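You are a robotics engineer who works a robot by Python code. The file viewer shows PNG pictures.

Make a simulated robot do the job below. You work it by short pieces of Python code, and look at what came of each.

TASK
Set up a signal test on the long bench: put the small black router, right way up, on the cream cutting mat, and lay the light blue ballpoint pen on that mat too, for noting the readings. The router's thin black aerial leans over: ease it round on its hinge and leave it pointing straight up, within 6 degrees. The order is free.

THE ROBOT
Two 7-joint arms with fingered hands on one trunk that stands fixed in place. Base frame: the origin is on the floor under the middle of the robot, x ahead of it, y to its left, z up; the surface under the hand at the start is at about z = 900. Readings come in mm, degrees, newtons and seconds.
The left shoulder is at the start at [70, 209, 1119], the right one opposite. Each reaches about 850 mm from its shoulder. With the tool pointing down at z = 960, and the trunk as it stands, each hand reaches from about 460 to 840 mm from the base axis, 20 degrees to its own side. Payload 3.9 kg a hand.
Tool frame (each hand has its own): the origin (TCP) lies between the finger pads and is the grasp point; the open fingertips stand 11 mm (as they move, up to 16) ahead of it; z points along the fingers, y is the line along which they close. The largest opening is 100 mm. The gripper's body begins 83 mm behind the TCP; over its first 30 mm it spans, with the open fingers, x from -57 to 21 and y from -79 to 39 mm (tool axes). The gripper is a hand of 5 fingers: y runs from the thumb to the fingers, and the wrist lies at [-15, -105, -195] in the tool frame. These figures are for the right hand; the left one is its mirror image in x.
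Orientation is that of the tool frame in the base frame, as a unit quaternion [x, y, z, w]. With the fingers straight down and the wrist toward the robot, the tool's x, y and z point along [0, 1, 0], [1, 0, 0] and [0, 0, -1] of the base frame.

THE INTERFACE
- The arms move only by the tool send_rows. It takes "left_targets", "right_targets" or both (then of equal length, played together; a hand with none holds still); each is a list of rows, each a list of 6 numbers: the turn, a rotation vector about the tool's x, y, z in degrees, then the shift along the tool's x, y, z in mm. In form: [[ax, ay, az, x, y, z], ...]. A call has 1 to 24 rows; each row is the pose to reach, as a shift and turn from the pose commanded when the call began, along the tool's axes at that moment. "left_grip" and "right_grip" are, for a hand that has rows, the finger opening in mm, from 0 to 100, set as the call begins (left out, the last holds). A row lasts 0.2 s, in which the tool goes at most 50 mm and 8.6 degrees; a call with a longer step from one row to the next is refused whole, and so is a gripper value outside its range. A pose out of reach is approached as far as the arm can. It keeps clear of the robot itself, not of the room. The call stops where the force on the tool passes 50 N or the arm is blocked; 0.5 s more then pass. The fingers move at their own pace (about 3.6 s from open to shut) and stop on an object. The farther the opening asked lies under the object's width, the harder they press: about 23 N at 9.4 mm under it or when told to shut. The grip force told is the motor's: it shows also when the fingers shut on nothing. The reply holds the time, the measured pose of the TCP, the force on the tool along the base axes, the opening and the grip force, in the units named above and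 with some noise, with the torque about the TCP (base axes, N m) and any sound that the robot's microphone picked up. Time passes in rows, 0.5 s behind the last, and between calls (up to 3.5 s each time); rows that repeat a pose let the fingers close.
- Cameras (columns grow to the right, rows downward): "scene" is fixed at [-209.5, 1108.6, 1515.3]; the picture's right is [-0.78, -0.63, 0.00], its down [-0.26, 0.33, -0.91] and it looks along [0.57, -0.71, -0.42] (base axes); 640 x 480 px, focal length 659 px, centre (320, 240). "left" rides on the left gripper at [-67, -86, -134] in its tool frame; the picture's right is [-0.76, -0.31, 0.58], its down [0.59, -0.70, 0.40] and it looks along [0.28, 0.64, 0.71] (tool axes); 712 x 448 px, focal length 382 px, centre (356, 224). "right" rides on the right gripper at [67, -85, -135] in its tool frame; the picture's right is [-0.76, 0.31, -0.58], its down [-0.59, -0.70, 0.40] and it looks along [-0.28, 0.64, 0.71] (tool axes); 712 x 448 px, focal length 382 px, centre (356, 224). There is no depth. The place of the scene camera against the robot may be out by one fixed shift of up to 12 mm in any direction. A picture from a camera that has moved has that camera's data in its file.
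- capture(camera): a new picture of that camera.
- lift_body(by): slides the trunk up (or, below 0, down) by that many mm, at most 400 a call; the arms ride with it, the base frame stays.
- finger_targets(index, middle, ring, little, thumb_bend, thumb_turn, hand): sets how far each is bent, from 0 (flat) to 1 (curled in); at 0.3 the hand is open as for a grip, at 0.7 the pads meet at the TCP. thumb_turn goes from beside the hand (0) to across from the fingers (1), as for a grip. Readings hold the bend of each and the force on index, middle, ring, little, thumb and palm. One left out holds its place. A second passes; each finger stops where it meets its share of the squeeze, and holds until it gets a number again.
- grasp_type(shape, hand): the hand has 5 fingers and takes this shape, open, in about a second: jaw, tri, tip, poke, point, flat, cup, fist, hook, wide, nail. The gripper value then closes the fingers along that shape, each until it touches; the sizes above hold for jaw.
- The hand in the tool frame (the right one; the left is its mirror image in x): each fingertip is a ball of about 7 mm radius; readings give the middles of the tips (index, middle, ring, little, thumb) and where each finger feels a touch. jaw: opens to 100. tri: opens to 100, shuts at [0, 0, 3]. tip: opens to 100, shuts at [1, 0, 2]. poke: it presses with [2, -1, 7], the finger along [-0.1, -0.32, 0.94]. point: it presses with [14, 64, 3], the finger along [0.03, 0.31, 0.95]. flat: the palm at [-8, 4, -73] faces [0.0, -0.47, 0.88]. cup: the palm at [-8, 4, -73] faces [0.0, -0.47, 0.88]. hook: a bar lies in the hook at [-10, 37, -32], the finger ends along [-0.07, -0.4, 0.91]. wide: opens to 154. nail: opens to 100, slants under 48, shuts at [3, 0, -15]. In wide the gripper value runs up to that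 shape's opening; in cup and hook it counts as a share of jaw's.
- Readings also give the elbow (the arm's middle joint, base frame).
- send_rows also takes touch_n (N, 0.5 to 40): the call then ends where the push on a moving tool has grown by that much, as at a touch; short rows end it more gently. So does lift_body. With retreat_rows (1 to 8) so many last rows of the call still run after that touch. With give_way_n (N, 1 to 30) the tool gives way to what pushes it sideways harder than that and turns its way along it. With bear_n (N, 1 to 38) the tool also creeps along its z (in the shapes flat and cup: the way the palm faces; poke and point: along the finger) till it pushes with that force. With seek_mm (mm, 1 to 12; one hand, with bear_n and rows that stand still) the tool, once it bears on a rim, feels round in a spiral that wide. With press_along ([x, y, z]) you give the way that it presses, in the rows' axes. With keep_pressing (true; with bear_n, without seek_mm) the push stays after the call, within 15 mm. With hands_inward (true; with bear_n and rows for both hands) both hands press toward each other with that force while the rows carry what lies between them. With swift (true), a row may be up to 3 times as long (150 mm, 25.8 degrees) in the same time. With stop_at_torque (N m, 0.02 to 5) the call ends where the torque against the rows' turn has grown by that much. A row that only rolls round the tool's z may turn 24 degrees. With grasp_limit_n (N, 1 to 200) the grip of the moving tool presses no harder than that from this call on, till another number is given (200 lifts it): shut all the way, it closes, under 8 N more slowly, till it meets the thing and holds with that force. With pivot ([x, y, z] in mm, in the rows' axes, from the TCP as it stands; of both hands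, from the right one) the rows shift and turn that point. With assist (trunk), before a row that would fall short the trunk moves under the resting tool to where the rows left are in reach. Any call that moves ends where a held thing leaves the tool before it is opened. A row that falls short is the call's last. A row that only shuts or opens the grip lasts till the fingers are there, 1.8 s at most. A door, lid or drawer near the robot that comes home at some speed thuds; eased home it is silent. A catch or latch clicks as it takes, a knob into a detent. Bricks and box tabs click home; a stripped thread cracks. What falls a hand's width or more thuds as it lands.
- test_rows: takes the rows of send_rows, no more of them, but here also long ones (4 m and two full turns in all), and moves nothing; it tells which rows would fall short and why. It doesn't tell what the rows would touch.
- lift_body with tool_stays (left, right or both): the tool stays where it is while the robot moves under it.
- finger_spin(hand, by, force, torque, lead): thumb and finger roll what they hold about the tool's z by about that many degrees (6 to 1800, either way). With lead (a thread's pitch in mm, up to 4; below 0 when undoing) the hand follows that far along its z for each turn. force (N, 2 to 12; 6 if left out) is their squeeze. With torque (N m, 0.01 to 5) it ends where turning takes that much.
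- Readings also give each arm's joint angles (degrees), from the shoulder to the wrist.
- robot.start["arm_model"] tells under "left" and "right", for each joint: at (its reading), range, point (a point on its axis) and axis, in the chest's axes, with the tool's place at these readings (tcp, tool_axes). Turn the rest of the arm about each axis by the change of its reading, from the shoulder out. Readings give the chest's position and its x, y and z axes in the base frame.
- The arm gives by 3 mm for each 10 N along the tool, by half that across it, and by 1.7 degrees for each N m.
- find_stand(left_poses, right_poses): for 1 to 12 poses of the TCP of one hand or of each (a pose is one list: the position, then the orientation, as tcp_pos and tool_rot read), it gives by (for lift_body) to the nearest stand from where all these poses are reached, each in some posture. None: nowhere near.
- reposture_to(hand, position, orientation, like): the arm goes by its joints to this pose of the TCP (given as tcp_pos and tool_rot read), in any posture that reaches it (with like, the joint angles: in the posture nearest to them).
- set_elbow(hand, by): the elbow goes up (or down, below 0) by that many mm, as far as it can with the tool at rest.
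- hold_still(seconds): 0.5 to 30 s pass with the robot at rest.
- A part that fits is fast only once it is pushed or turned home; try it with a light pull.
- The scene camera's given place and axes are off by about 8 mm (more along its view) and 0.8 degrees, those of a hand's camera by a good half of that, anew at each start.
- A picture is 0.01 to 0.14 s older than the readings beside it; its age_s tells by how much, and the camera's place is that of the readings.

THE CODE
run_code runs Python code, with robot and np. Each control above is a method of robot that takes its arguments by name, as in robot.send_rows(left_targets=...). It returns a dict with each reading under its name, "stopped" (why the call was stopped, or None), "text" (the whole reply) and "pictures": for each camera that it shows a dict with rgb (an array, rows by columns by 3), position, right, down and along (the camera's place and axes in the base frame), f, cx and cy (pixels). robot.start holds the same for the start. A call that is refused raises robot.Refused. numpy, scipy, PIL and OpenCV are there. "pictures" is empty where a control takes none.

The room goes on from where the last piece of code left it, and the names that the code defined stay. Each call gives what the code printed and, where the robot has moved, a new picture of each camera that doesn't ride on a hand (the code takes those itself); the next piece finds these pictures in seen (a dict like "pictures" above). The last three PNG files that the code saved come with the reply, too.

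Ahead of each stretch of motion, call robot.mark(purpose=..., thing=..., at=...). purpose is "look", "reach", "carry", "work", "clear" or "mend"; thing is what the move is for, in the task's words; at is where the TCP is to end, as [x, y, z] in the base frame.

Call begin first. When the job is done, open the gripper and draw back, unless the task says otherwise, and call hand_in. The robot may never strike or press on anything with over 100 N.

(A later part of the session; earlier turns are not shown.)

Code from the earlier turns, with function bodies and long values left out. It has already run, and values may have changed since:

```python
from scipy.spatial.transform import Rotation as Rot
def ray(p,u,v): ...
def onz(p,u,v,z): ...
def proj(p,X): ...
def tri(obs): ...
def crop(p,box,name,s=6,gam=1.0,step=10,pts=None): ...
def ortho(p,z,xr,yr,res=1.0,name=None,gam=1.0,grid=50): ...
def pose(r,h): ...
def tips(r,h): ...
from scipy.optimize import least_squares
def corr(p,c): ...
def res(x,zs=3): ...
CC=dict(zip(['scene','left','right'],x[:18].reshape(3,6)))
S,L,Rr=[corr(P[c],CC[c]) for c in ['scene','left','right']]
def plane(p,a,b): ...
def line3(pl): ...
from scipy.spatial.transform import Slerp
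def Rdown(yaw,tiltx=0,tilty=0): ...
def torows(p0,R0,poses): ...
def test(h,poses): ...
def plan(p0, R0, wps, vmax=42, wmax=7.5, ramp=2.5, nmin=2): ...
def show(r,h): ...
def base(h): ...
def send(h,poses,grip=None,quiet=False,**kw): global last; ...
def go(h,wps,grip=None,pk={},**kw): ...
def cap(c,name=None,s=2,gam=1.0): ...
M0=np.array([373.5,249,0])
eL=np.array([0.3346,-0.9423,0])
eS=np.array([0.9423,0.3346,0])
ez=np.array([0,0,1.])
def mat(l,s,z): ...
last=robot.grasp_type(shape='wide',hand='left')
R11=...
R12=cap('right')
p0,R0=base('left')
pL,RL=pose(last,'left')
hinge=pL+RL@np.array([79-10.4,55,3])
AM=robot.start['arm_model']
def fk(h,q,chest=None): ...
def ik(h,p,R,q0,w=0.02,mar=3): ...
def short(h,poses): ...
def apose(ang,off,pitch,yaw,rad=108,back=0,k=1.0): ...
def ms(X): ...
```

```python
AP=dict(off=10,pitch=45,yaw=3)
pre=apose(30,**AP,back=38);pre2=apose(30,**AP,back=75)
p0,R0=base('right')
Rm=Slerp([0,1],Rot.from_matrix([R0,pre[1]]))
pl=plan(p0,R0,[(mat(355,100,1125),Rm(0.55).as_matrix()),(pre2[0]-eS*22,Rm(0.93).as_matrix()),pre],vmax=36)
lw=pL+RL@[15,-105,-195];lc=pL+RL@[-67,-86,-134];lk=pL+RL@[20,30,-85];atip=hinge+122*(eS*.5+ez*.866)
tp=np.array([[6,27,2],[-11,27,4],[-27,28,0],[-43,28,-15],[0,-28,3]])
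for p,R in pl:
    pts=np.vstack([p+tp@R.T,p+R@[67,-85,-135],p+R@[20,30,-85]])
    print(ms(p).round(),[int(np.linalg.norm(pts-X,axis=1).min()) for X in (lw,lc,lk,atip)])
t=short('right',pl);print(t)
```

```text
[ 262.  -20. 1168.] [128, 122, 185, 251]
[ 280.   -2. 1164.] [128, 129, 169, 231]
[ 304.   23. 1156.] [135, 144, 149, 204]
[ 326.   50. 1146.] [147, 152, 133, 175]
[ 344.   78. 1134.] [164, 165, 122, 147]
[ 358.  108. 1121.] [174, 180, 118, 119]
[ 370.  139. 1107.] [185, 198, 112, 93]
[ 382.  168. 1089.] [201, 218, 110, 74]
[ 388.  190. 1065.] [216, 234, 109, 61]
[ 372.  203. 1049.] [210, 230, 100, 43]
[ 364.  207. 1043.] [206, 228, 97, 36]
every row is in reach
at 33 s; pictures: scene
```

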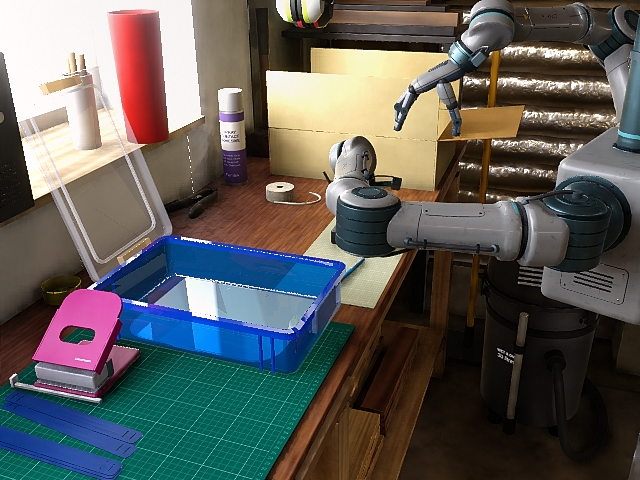

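```python
robot.mark(purpose='reach',thing="router's thin black aerial",at=[float(v) for v in apose(30,**AP)[0]])
r=send('right',pl,grip=36);show(last,'left')
R13=cap('right','a.png',gam=0.7);L13=cap('left','b.png',gam=0.7);S13=cap('scene')
crop(S13,(270,110,420,260),'c.png',s=7,gam=0.7)
```

```text
t 35.4 stopped None
  right tcp_pos [690.6, -25.7, 1043.3]
  right tool_rot [0.686, 0.628, 0.116, -0.348]
  right wrist_force [0.3, 0.7, -0.6]
  right torque [0.02, 0.01, 0.01]
  right finger_gap 37.5
  right grip_force 0.1
  right finger forces [0.1, 0.0, 0.0, 0.1, 0.1, 0.1]
  right fingertips [[5.5, 25.7, 4.2], [-11.2, 25.2, 3.6], [-27.4, 25.5, -0.5], [-42.8, 27.6, -12.2], [0.2, -26.4, 3.3]]
  right joint angles [105.7, 24.6, 76.0, 55.7, 106.1, 68.4, -156.9]
  right elbow [335.6, -304.5, 1188.8]
  chest [0.5, 0.0, 1122.4] {'left_touch': [[-7.4, 46.6, -14.2], [11.1, 45.5, 3.8], [27.8, 45.3, -14.8], [43.0, 44.1, -15.4], [0.0, -55.1, -1.1]], "right joints allow a turn about the tool's z of": [40.0, -10.0]}
t 35.4 stopped None
  left tcp_pos [545.9, 9.9, 924.5]
  left tool_rot [0.986, 0.168, -0.002, 0.0]
  left wrist_force [1.1, 0.2, 1.8]
  left torque [0.03, 0.06, -0.02]
  left finger_gap 99.3
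  left grip_force 14.7
  left finger forces [11.1, 4.9, 4.5, 1.7, 21.0, 0.0]
  left fingertips [[-5.7, 56.5, -0.1], [10.8, 49.8, 3.9], [26.7, 51.8, 0.6], [42.5, 48.1, -17.9], [-0.2, -59.2, 2.1]]
  left joint angles [92.7, 40.3, 86.2, 95.6, -59.9, -61.3, -3.2]
  left elbow [309.5, 374.4, 1132.0]
  chest [0.5, 0.0, 1122.4] {'left_touch': [[-7.4, 46.6, -14.2], [11.1, 45.5, 3.8], [27.8, 45.3, -14.8], [43.0, 44.1, -15.4], [0.0, -55.1, -1.1]], "right joints allow a turn about the tool's z of": [40.0, -10.0]}
at 35 s; pictures: scene, a.png, b.png, c.png
```

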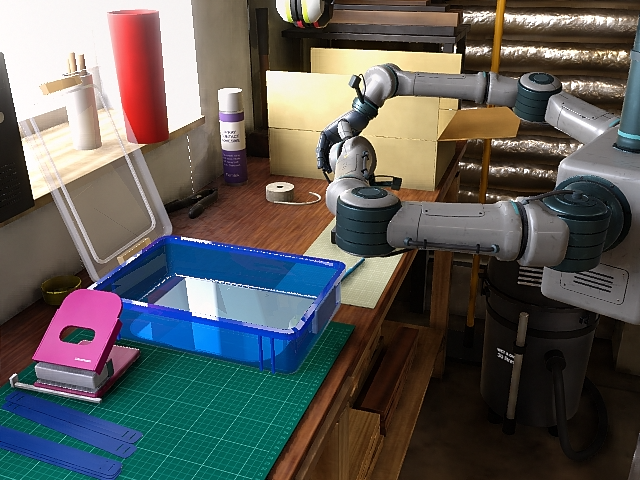

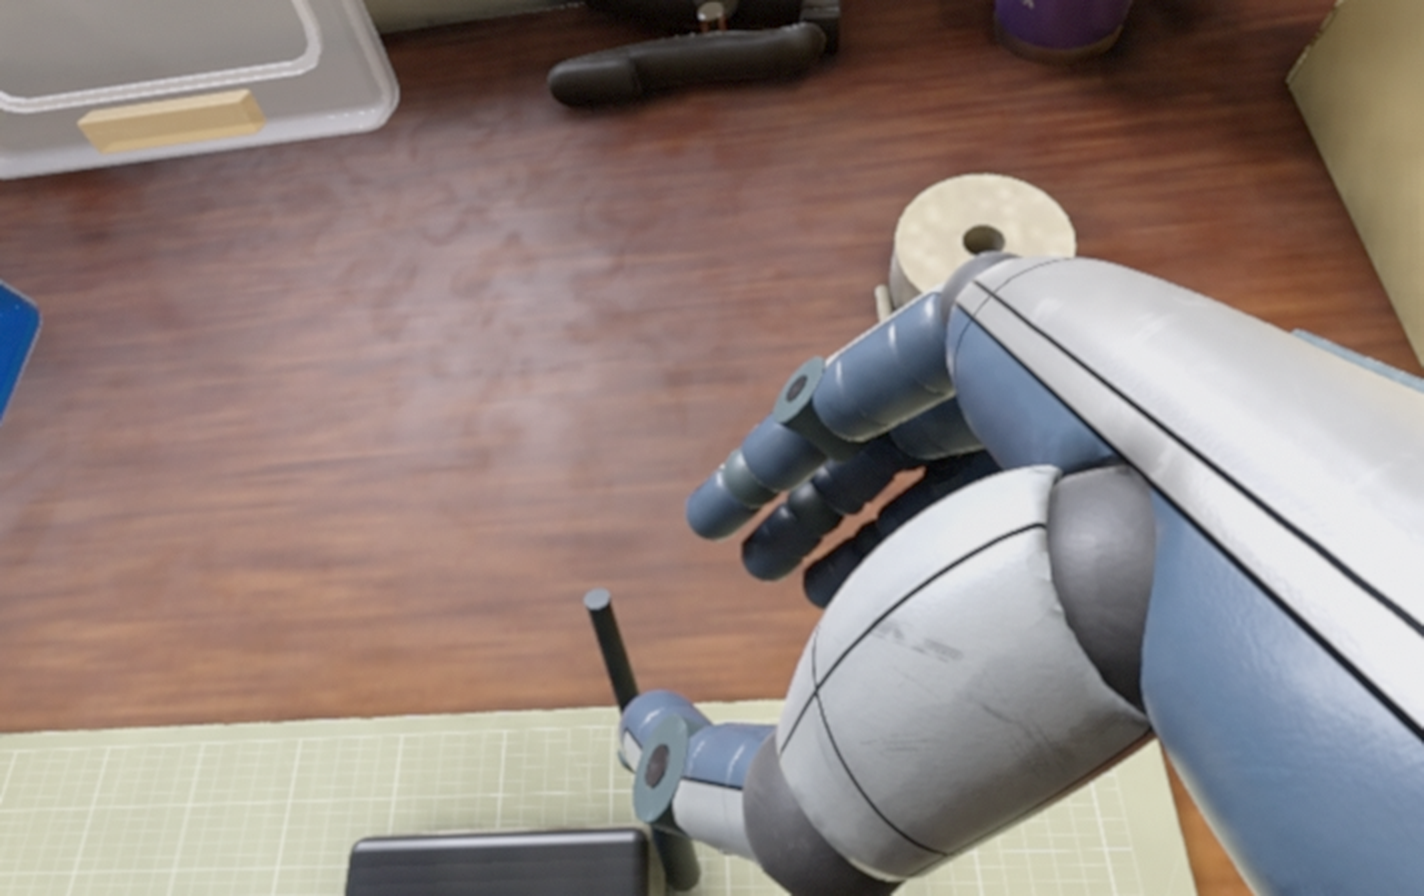

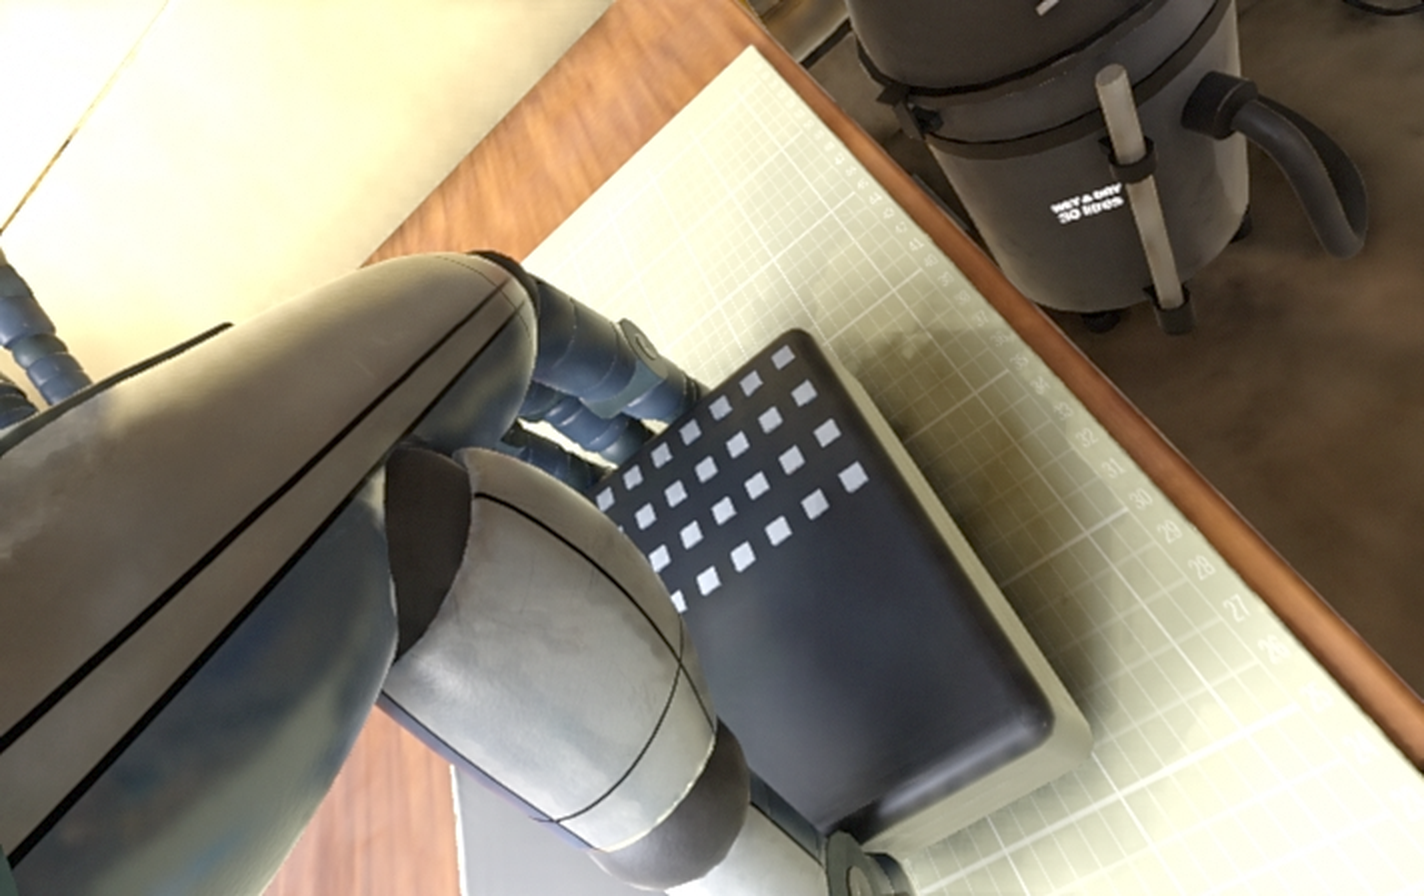

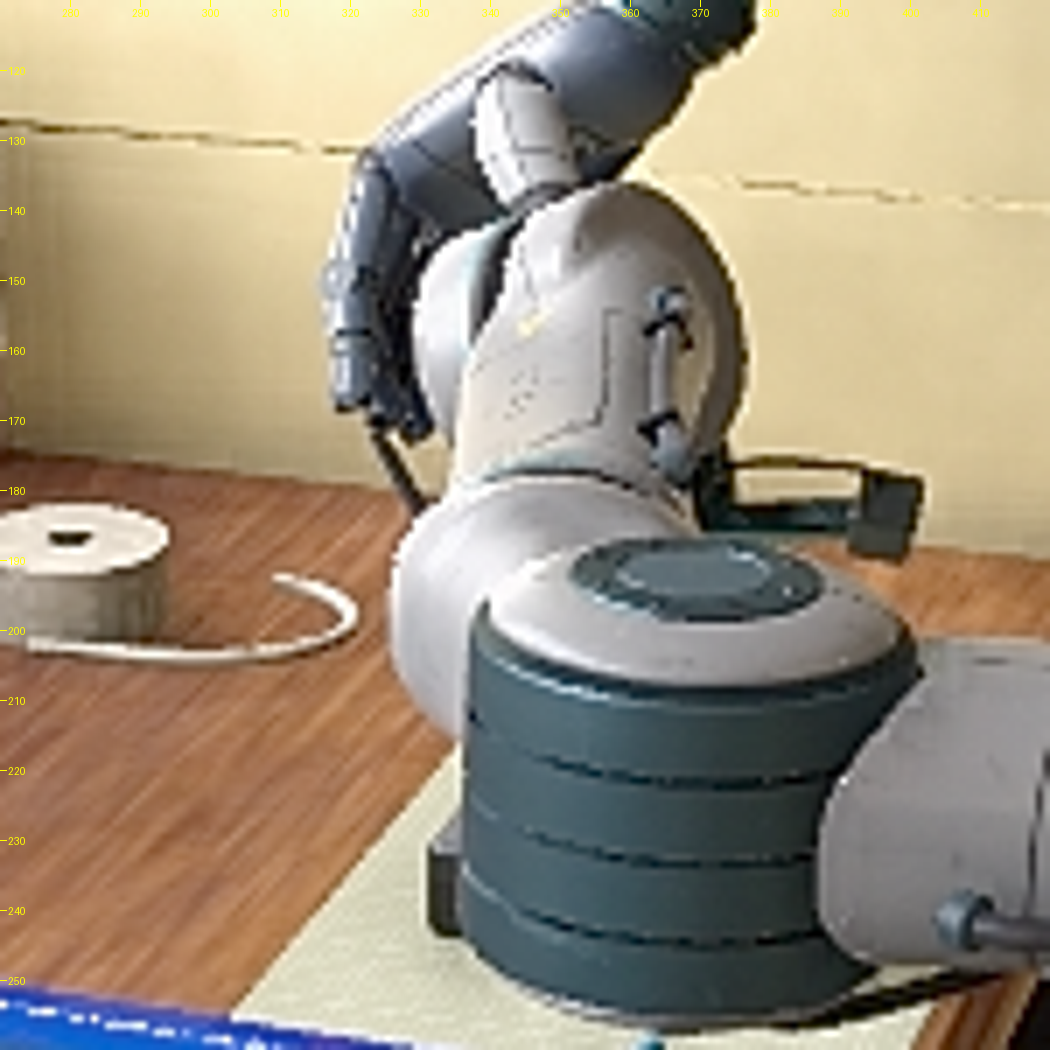

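```python
crop(R13,(260,230,440,448),'a.png',s=5,gam=0.5,pts=list(tips(last,'right'))+[atip,hinge])
S12=corr(seen['scene'],CC['scene'])
print('pred',proj(R13,atip),proj(R13,hinge),proj(S13,atip))
X,d,a,b=line3([plane(S13,(324.3,172),(330,182)),plane(R13,(298.7,300),(341,437)),plane(R11,(386,225),(359,254))][:2])
print(ms(X),d@eL,d@eS,d[2],a,b)
def hit(p,uv,X,d):
    o,r=ray(p,*uv);t=np.linalg.lstsq(np.stack([d,-r],1),o-X,rcond=None)[0];return X+t[0]*d
print('tip',ms(hit(R13,(298.7,300),X,d)),'foot',ms(hit(R13,(341,437),X,d)))
print('with prior line: tip',ms(hit(R13,(298.7,300),hinge,eS*.5+ez*.866)),'foot',ms(hit(R13,(341,437),hinge,eS*.5+ez*.866)))
print('router far edge',ms(onz(R13,177,420,939)),ms(onz(R13,324,414,939)))
print('mat far edge',ms(onz(R13,0,367,904)),ms(onz(R13,390,350,904)))
crop(R12,(330,190,430,290),'b.png',s=8,gam=0.6,pts=[hinge+t*(eS*.5+ez*.866) for t in range(0,130,10)])
```

```text
pred [301.72 303.36] [340.49 430.65] [324.58 173.28]
[338.4  155.05 935.  ] -0.007510197510397567 0.5166665212501741 0.8561360764390401 [0. 0.] [-0.  0.]
tip [ 337.56  212.69 1030.51] foot [338.51 147.33 922.22]
with prior line: tip [ 338.05  213.24 1029.19] foot [338.05 146.93 914.33]
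router far edge [233.14 160.36 939.  ] [330.7  161.63 939.  ]
mat far edge [ 49.38 201.51 904.  ] [372.92 201.59 904.  ]
at 35 s; pictures: a.png, b.png
```

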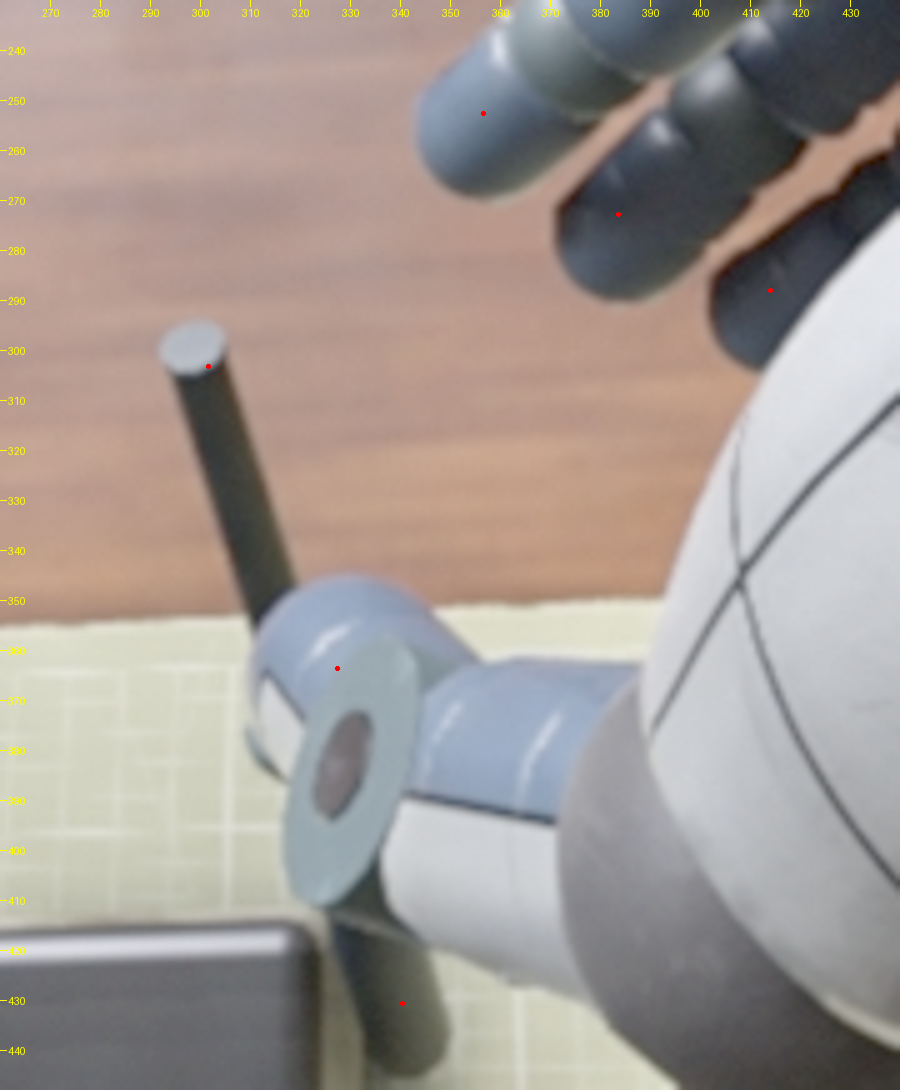

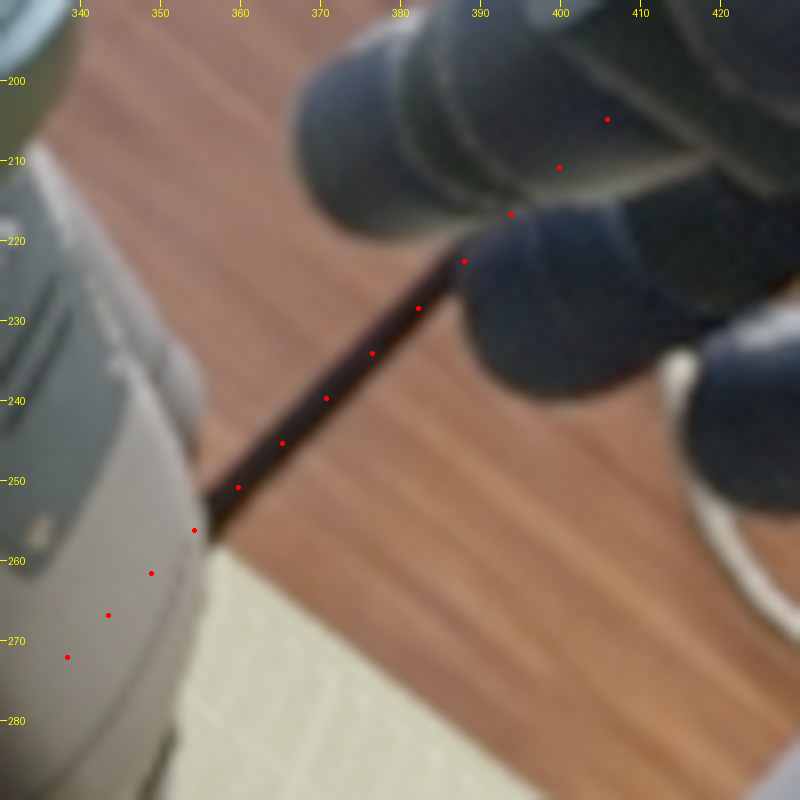

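```python
hinge=mat(337.6,149.3,918.7)
AP=dict(off=10,pitch=45,yaw=3,rad=110)
g0=apose(30,**AP,back=-1)
print('rod in tool',g0[1].T@(eS*.5+ez*.866))
r=go('right',[g0],grip=22,pk=dict(vmax=12,ramp=2))
R14=cap('right','a.png',gam=0.7)
if not r['stopped'] and max(r['right_finger forces'])<0.6:
    r=send('right',[g0]*4,grip=0,grasp_limit_n=3)
R15=cap('right','b.png',gam=0.7)
```

```text
rod in tool [ 0.73  0.17 -0.66]
t 36.8 stopped None
  right tcp_pos [678.3, -0.6, 1014.4]
  right tool_rot [0.686, 0.628, 0.116, -0.348]
  right wrist_force [-0.4, -0.6, -0.6]
  right torque [0.02, 0.0, -0.01]
  right finger_gap 21.8
  right grip_force 0.0
  right finger forces [0.1, 0.0, 0.0, 0.1, 0.0, 0.1]
  right fingertips [[6.1, 18.9, 3.8], [-11.2, 19.1, 4.1], [-26.4, 18.9, 0.4], [-43.4, 20.8, -10.7], [0.9, -18.7, 3.0]]
  right joint angles [104.0, 25.1, 75.5, 61.4, 104.6, 62.7, -150.6]
  right elbow [336.1, -305.9, 1177.4]
  chest [0.5, 0.0, 1122.4] {'left_touch': [[-7.4, 46.2, -14.9], [10.9, 45.0, 4.5], [27.9, 45.4, -14.6], [43.3, 45.9, -15.5], [0.1, -55.0, -2.1]], "right joints allow a turn about the tool's z of": [50.0, -20.0]}
t 38.5 stopped None
  right tcp_pos [678.1, -0.7, 1014.8]
  right tool_rot [0.686, 0.628, 0.116, -0.348]
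  right wrist_force [-0.3, 0.4, 0.3]
  right torque [0.0, 0.01, 0.0]
  right finger_gap 1.9
  right grip_force 3.4
  right finger forces [2.9, 0.0, 0.0, 0.0, 3.2, 0.0]
  right fingertips [[5.8, 7.1, 1.6], [-11.1, 6.3, 4.7], [-27.2, 0.6, 0.0], [-42.8, 3.5, -12.5], [-0.6, -10.7, 2.6]]
  right joint angles [104.0, 25.1, 75.5, 61.4, 104.6, 62.7, -150.6]
  right elbow [336.1, -305.9, 1177.4]
  chest [0.5, -0.1, 1122.5] {'left_mean force': [1.04, -0.86, 2.34], 'left_touch': [[-7.1, 45.2, -15.7], [11.7, 45.8, 3.9], [28.4, 44.6, -15.0], [43.2, 45.0, -15.6], [0.4, -54.9, -2.0]], 'right_mean force': [-0.16, -0.02, 0.23], 'right_touch': [[6.7, 3.1, -2.2], None, None, None, [0.1, -5.4, 3.0]], "right joints allow a turn about the tool's z of": [50.0, -20.0]}
at 39 s; pictures: scene, a.png, b.png
```

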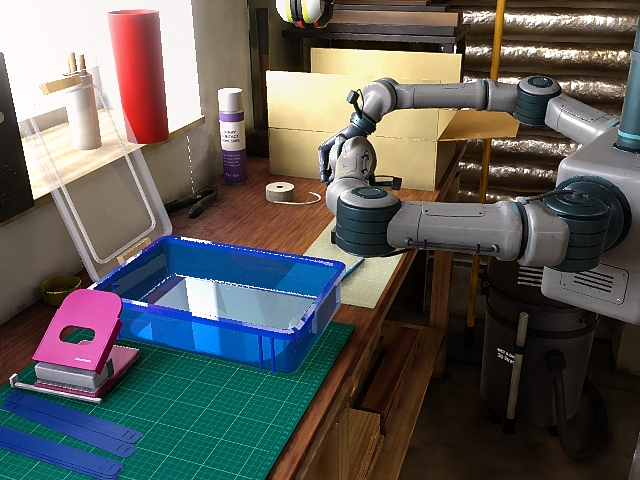

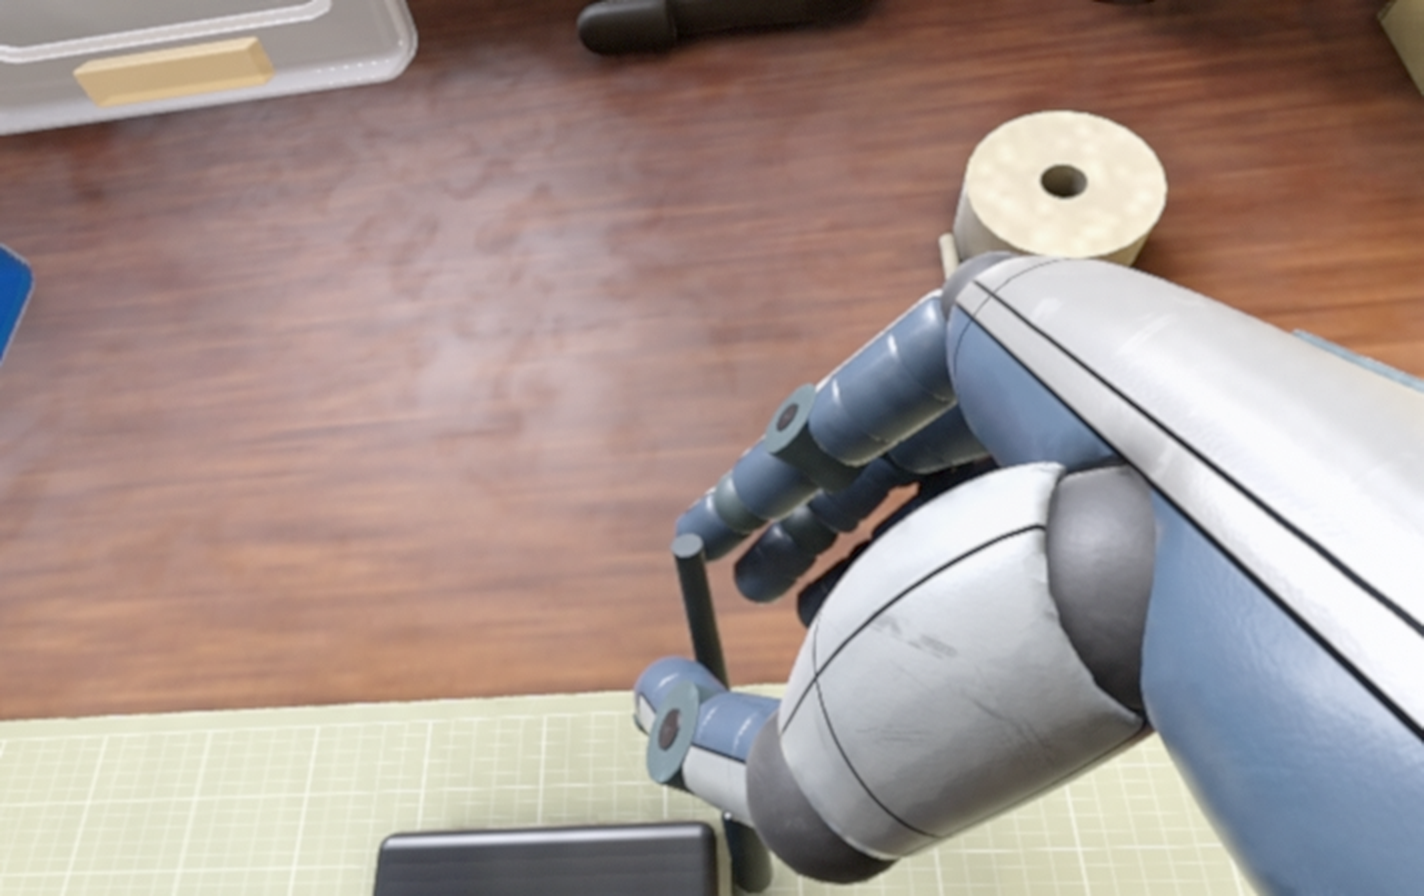

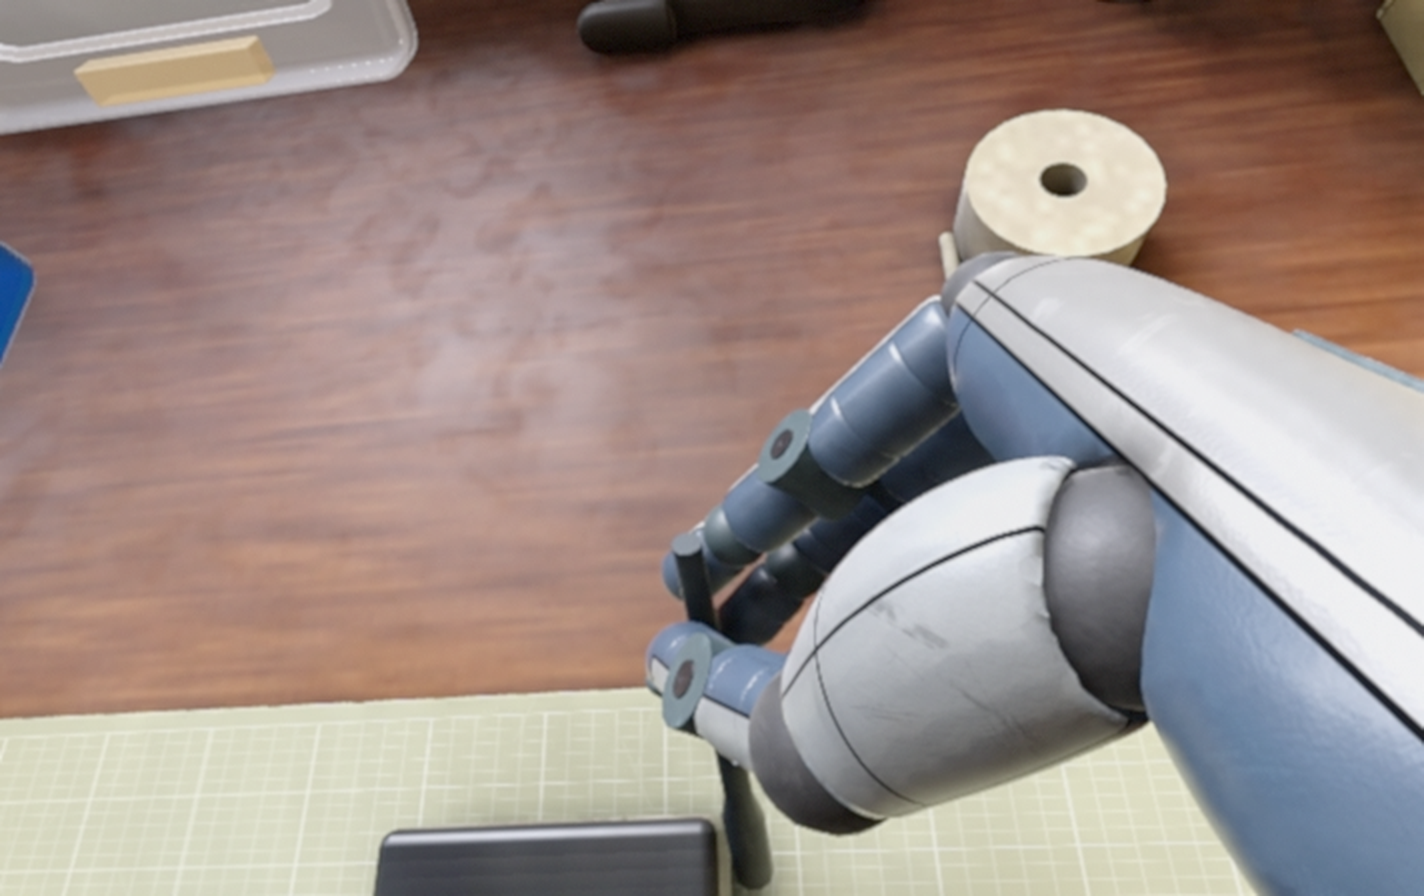

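```python
n=16;k=np.arange(n)+.5;w=np.minimum(1,np.minimum(k+.3,n-k+.3)/3);angs=30-30*np.cumsum(w)/w.sum()
pl=[apose(a,**AP,back=-1) for a in angs]
t=short('right',pl);print(t)
if 'every row' in t:
    robot.mark(purpose='work',thing="router's thin black aerial",at=[float(v) for v in pl[-1][0]])
    r=send('right',pl,touch_n=6);show(last,'left')
    R16=cap('right','a.png',gam=0.7);L16=cap('left','b.png',gam=0.7)
```

```text
every row is in reach
t 42.2 stopped None
  right tcp_pos [626.3, -19.7, 1027.2]
  right tool_rot [0.603, 0.683, 0.335, -0.242]
  right wrist_force [-0.9, -0.2, -0.7]
  right torque [-0.02, 0.01, 0.02]
  right finger_gap 1.9
  right grip_force 3.1
  right finger forces [2.9, 0.0, 0.0, 0.0, 3.2, 0.1]
  right fingertips [[5.8, 7.1, 1.6], [-11.1, 6.3, 4.7], [-27.2, 0.6, 0.0], [-42.8, 3.5, -12.5], [-0.6, -10.7, 2.6]]
  right joint angles [107.3, 50.3, 69.9, 101.9, 78.9, 20.1, -113.7]
  right elbow [268.4, -415.1, 1171.3]
  chest [0.5, -0.1, 1122.0] {'left_touch': [[-7.6, 45.1, -15.5], [10.2, 45.3, 4.0], [27.7, 44.5, -15.0], None, [0.2, -55.5, -1.4]], 'right_touch': [[6.4, 3.1, -2.7], None, None, None, [-0.8, -5.7, 3.4]], "right joints allow a turn about the tool's z of": [150.0, 0.0]}
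t 42.2 stopped None
  left tcp_pos [545.3, 10.5, 924.2]
  left tool_rot [0.986, 0.168, 0.0, 0.0]
  left wrist_force [0.5, -0.5, 2.5]
  left torque [0.11, 0.09, 0.0]
  left finger_gap 99.9
  left grip_force 14.9
  left finger forces [10.3, 5.4, 5.0, 0.1, 20.0, 0.0]
  left fingertips [[-6.5, 55.4, 0.8], [9.5, 50.2, 3.5], [26.7, 51.8, 0.6], [42.7, 52.2, -19.3], [0.0, -60.0, 2.3]]
  left joint angles [92.8, 40.4, 86.2, 95.7, -59.9, -61.4, -3.0]
  left elbow [308.8, 371.4, 1130.2]
  chest [0.5, -0.1, 1122.0] {'left_touch': [[-7.6, 45.1, -15.5], [10.2, 45.3, 4.0], [27.7, 44.5, -15.0], None, [0.2, -55.5, -1.4]], 'right_touch': [[6.4, 3.1, -2.7], None, None, None, [-0.8, -5.7, 3.4]], "right joints allow a turn about the tool's z of": [150.0, 0.0]}
at 42 s; pictures: scene, a.png, b.png
```

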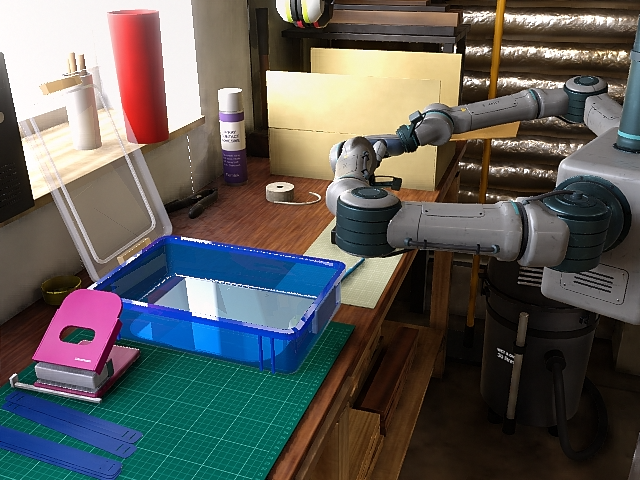

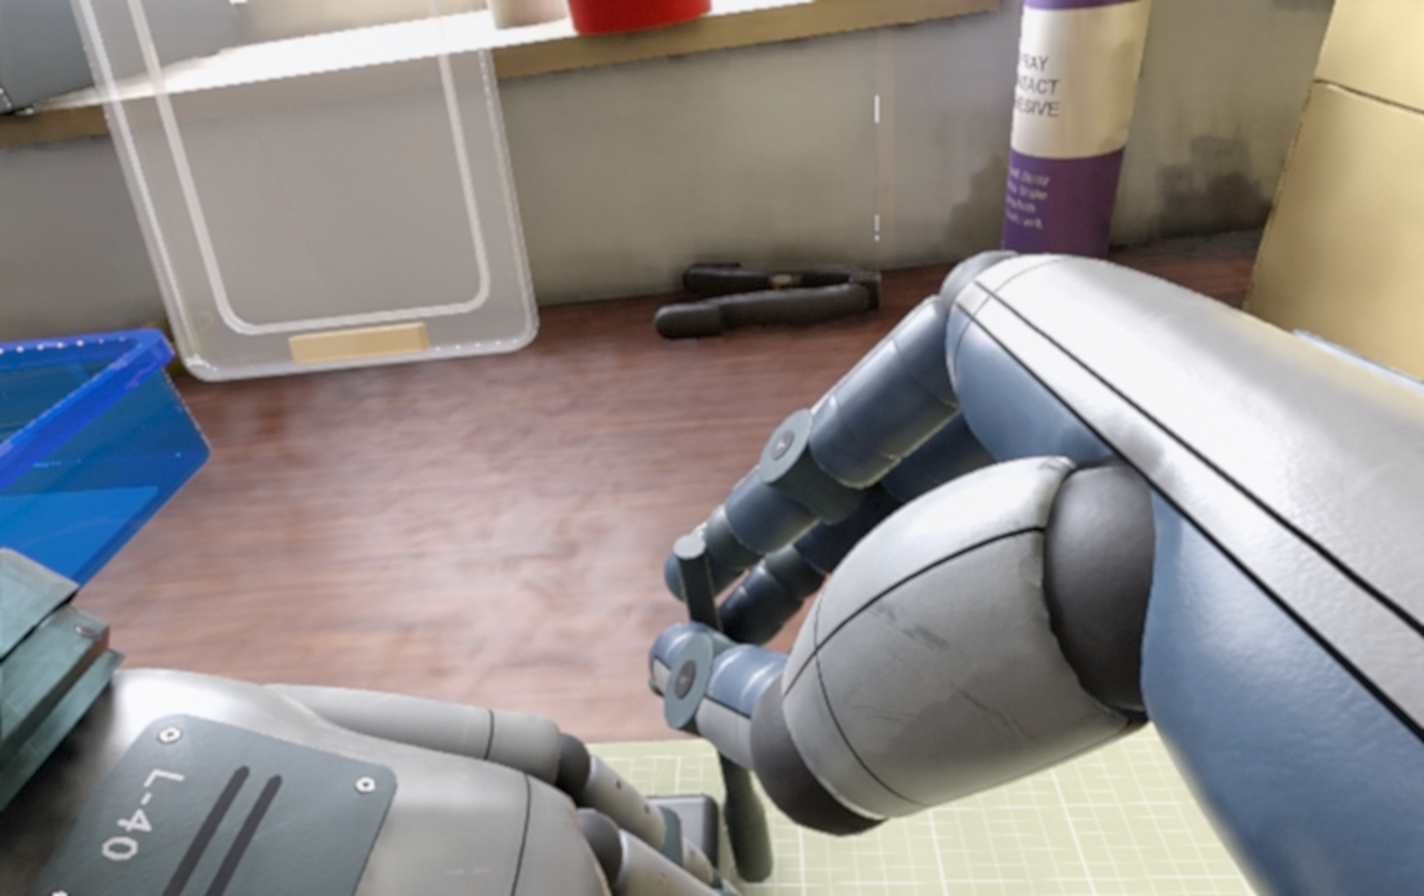

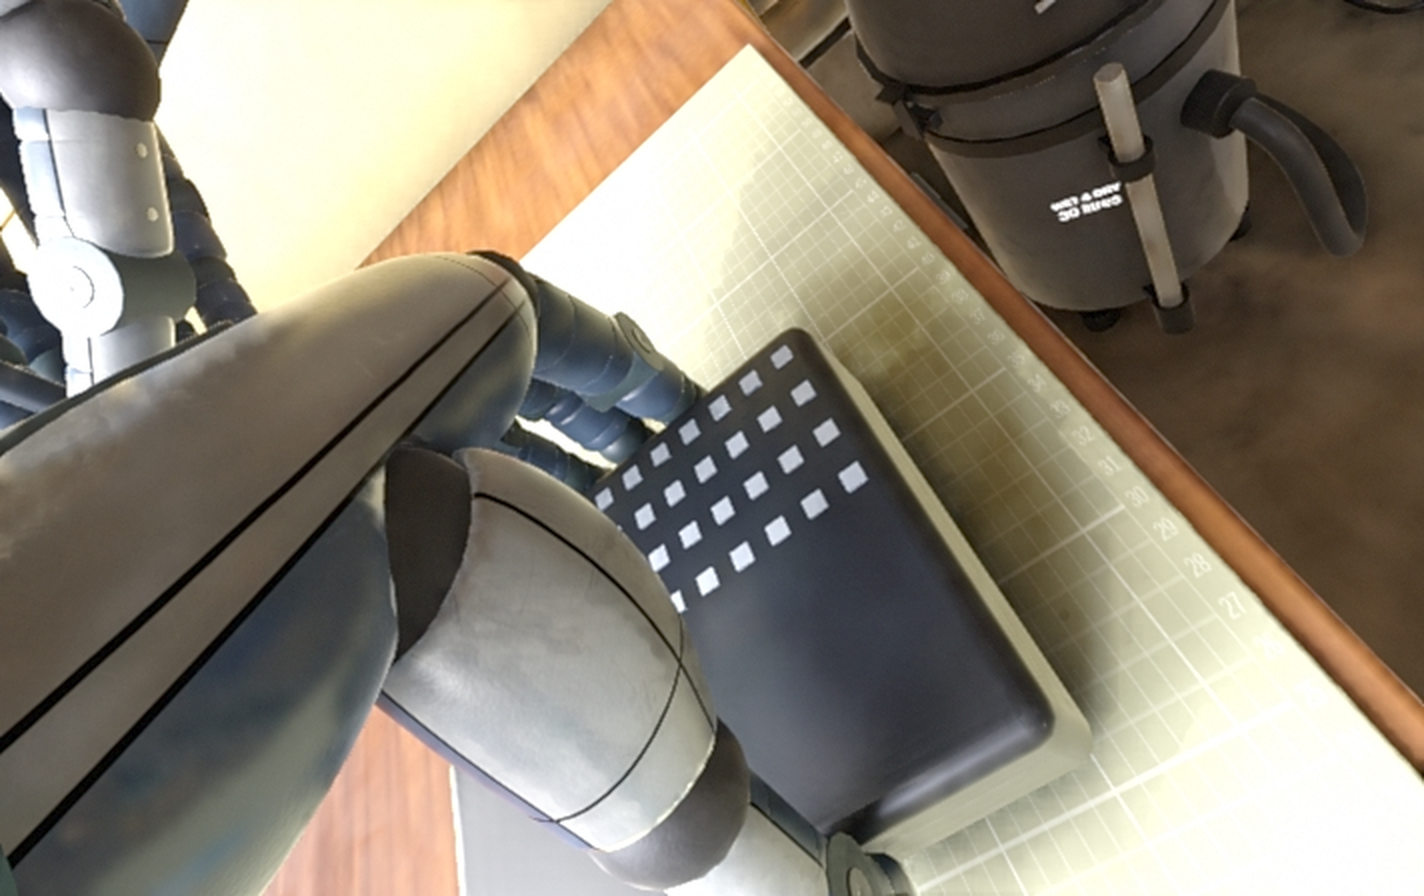

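```python
def onsphere(p,uv,c,rad):
    o,d=ray(p,*uv);b=(c-o)@d;disc=b*b-((c-o)@(c-o)-rad*rad);return o+d*(b-np.sqrt(disc))
for nm,p,uv,ft in [('before',R15,(343,272),(376,437)),('after',R16,(344.5,273.3),(377,433.5))]:
    X=onsphere(p,uv,hinge,127.5);v=X-hinge;print(nm,ms(X),np.degrees(np.arctan2(v@eS,v[2])),np.degrees(np.arctan2(v@eL,v[2])),'foot',ms(onz(p,*ft,914)))
pr,Rr_=base('right')
endR=(mat(392,75,1100),Rr_)
plR=[(pr,Rr_)]*4+plan(pr,Rr_,[(pr-Rr_[:,2]*38,Rr_),endR],vmax=22)
print([ms(p).round() for p,_ in plR],short('right',plR))
pl_,Rl_=base('left')
endL=(np.array([410,105,1060.]),Rdown(-58))
plL=[(pl_,Rl_)]*4+plan(pl_,Rl_,[(pl_+ez*45-eS*6,Rl_),endL],vmax=30)
print([ms(p).round() for p,_ in plL],short('left',plL))
q,e=ik('left',*endL,np.array(last['left_joint angles']));print(q,proj(S,fk('left',q)[2]),proj(S,[hinge,hinge+ez*127]))
```

```text
before [ 336.18  212.24 1029.56] 29.59107275889634 -0.7163078731634099 foot [336.68 144.36 914.  ]
after [ 336.32  145.85 1046.15] -1.5431438992424407 -0.5563123584447488 foot [336.52 147.26 914.  ]
[array([ 337.,  150., 1028.]), array([ 337.,  150., 1028.]), array([ 337.,  150., 1028.]), array([ 337.,  150., 1028.]), array([ 341.,  148., 1032.]), array([ 352.,  143., 1042.]), array([ 365.,  136., 1055.]), array([ 376.,  125., 1068.]), array([ 383.,  110., 1080.]), array([ 389.,   94., 1090.]), array([ 391.,   81., 1097.]), array([ 392.,   75., 1100.])] every row is in reach
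[array([283.,  82., 923.]), array([283.,  82., 923.]), array([283.,  82., 923.]), array([283.,  82., 923.]), array([283.,  82., 932.]), array([284.,  80., 951.]), array([281.,  74., 977.]), array([ 271.,   65., 1000.]), array([ 256.,   53., 1019.]), array([ 237.,   40., 1033.]), array([ 216.,   27., 1044.]), array([ 194.,   14., 1052.]), array([ 172.,    0., 1057.]), array([ 155.,   -9., 1059.]), array([ 148.,  -14., 1060.])] every row is in reach
[110.7   71.19  93.61 129.13 -49.2  -78.57  24.99] [[583.04 218.36]
 [566.38 232.9 ]
 [526.98 240.62]
 [403.93 245.21]
 [388.59 188.98]
 [399.96 111.33]
 [399.06 132.17]] [[350.29 220.71]
 [351.04 168.21]]
at 42 s; pictures: scene
```

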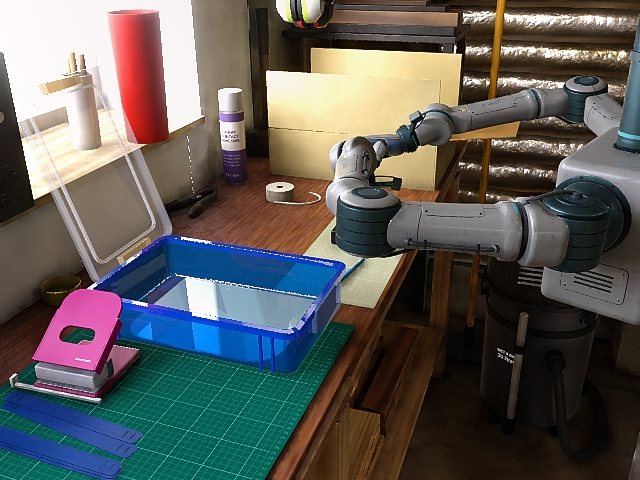

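```python
robot.mark(purpose='clear',thing="router's thin black aerial",at=[float(v) for v in endR[0]])
r=send('right',plR,grip=40)
R17=cap('right','a.png',gam=0.7)
for e_ in [((375,140,1060),-65),((360,170,1050),-70),((365,150,1030),-60)]:
    q,e=ik('left',np.array(e_[0],float),Rdown(e_[1]),np.array(last['left_joint angles']));print(q.round(),proj(S,fk('left',q)[2])[3:].round().tolist(),proj(S,e_[0]))
```

```text
t 46.0 stopped None
  right tcp_pos [575.1, -96.2, 1099.2]
  right tool_rot [0.603, 0.682, 0.336, -0.241]
  right wrist_force [0.2, 0.7, -0.1]
  right torque [0.03, -0.02, 0.0]
  right finger_gap 40.1
  right grip_force 0.0
  right finger forces [0.1, 0.1, 0.0, 0.0, 0.0, 0.0]
  right fingertips [[5.7, 26.9, 3.5], [-11.0, 26.9, 4.0], [-27.7, 27.9, -0.2], [-41.5, 28.8, -11.9], [0.6, -29.2, 3.4]]
  right joint angles [115.2, 68.1, 74.3, 112.1, 94.1, 33.6, -135.7]
  right elbow [195.9, -464.7, 1171.5]
  chest [0.4, -0.1, 1122.0] {'left_touch': [[-6.5, 45.2, -15.0], [9.9, 45.4, 3.4], [28.3, 45.2, -15.5], None, [-0.8, -54.9, -2.0]], "right joints allow a turn about the tool's z of": [350.0, -10.0]}
[108.  81.  98. 133. -39. -83.  14.] [[427.0, 273.0], [402.0, 209.0], [399.0, 118.0], [400.0, 140.0]] [410.   209.73]
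[106.  88.  99. 134. -34. -86.   4.] [[447.0, 292.0], [411.0, 226.0], [390.0, 129.0], [394.0, 151.0]] [407.93 221.82]
[105.  87.  97. 139. -46. -79.  16.] [[444.0, 291.0], [415.0, 229.0], [405.0, 140.0], [405.0, 160.0]] [410.92 227.84]
at 46 s; pictures: scene, a.png
```

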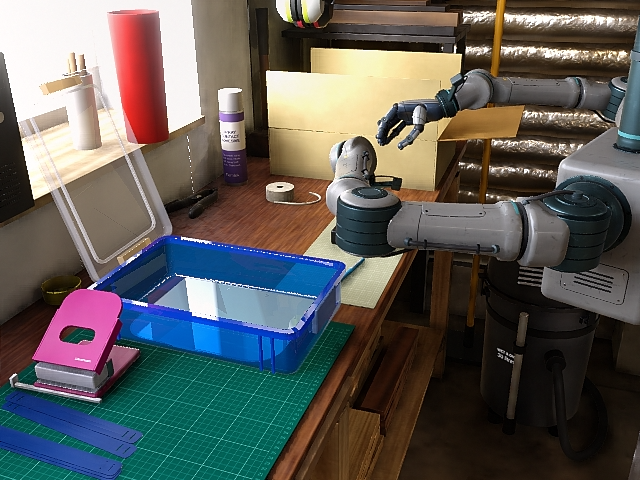

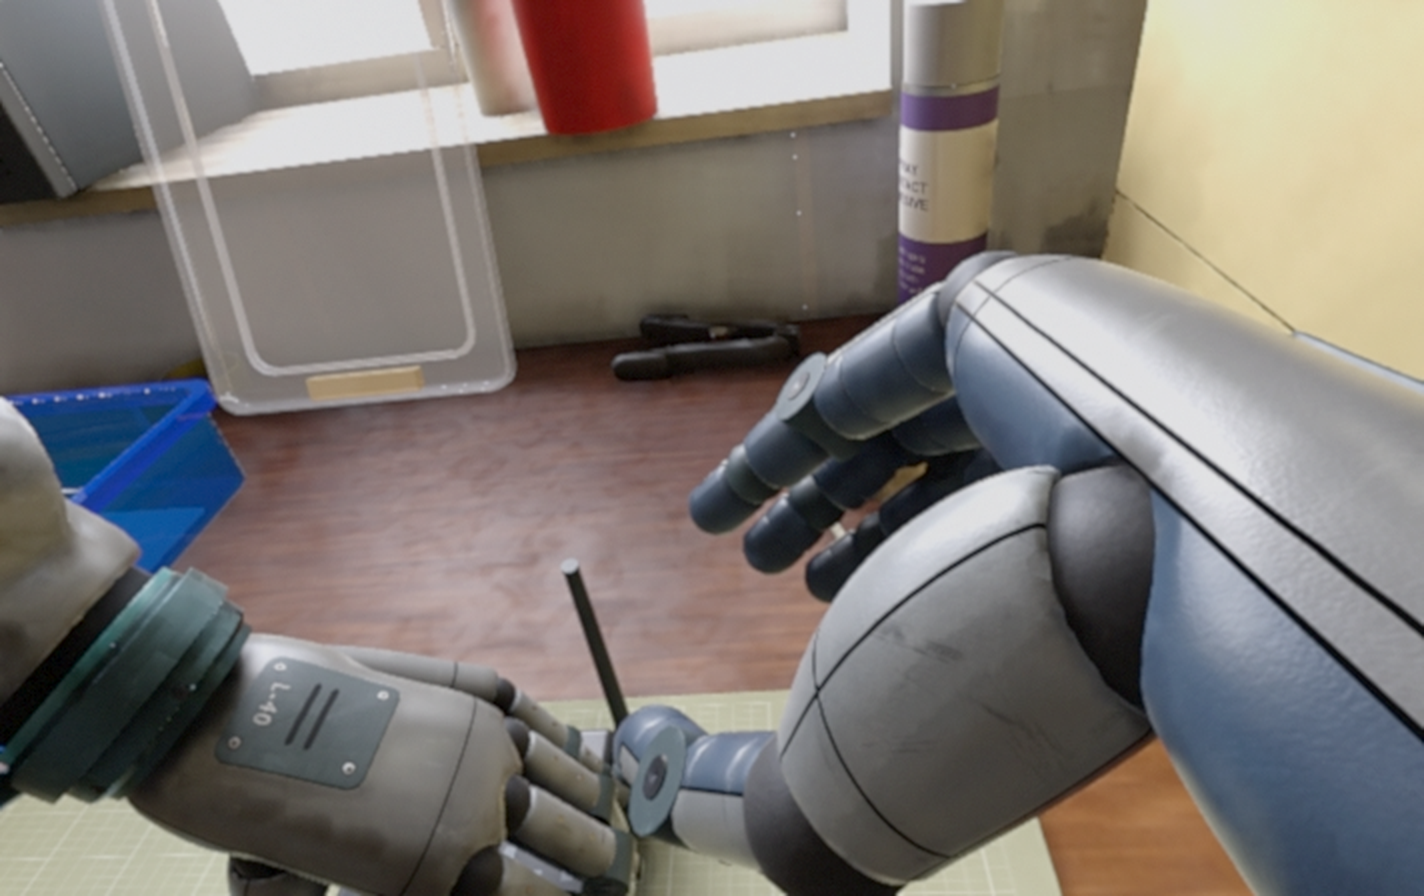

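```python
X=onsphere(R17,(285,283.3),hinge,127.5);v=X-hinge;a17=np.degrees(np.arctan2(v@eS,v[2]));print(ms(X),a17,np.degrees(np.arctan2(v@eL,v[2])))
pl_,Rl_=base('left')
endL=(np.array([380,135,1060.]),Rdown(-65))
plL=[(pl_,Rl_)]*4+plan(pl_,Rl_,[(pl_+ez*45-eS*6,Rl_),endL],vmax=30)
t=short('left',plL);print(t)
if abs(a17)<3.5 and 'every row' in t:
    robot.mark(purpose='clear',thing='small black router',at=[float(v) for v in endL[0]])
    r=send('left',plL,grip=120)
    R18=cap('right','a.png',gam=0.7);L18=cap('left','b.png',gam=0.9);S18=cap('scene')
    crop(S18,(290,150,430,320),'c.png',s=7,gam=0.8)
```

```text
[ 337.82  144.33 1046.1 ] -2.226875595963054 0.11626112362216413
every row is in reach
t 50.7 stopped None
  left tcp_pos [378.4, 133.9, 1059.7]
  left tool_rot [0.976, 0.217, 0.003, -0.001]
  left wrist_force [-0.5, 0.2, 0.9]
  left torque [-0.02, 0.02, -0.02]
  left finger_gap 119.0
  left grip_force 0.1
  left finger forces [0.1, 0.1, 0.0, 0.0, 0.1, 0.1]
  left fingertips [[-5.6, 66.1, -5.4], [11.8, 67.0, -1.5], [27.8, 68.2, -6.0], [43.1, 62.2, -27.4], [-0.3, -68.1, -2.9]]
  left joint angles [115.2, 79.7, 90.2, 132.9, -40.6, -80.8, 13.6]
  left elbow [143.3, 487.6, 1159.2]
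  chest [-0.3, -0.0, 1122.7] {"left joints allow a turn about the tool's z of": [260.0, -40.0]}
at 51 s; pictures: scene, a.png, b.png, c.png
```

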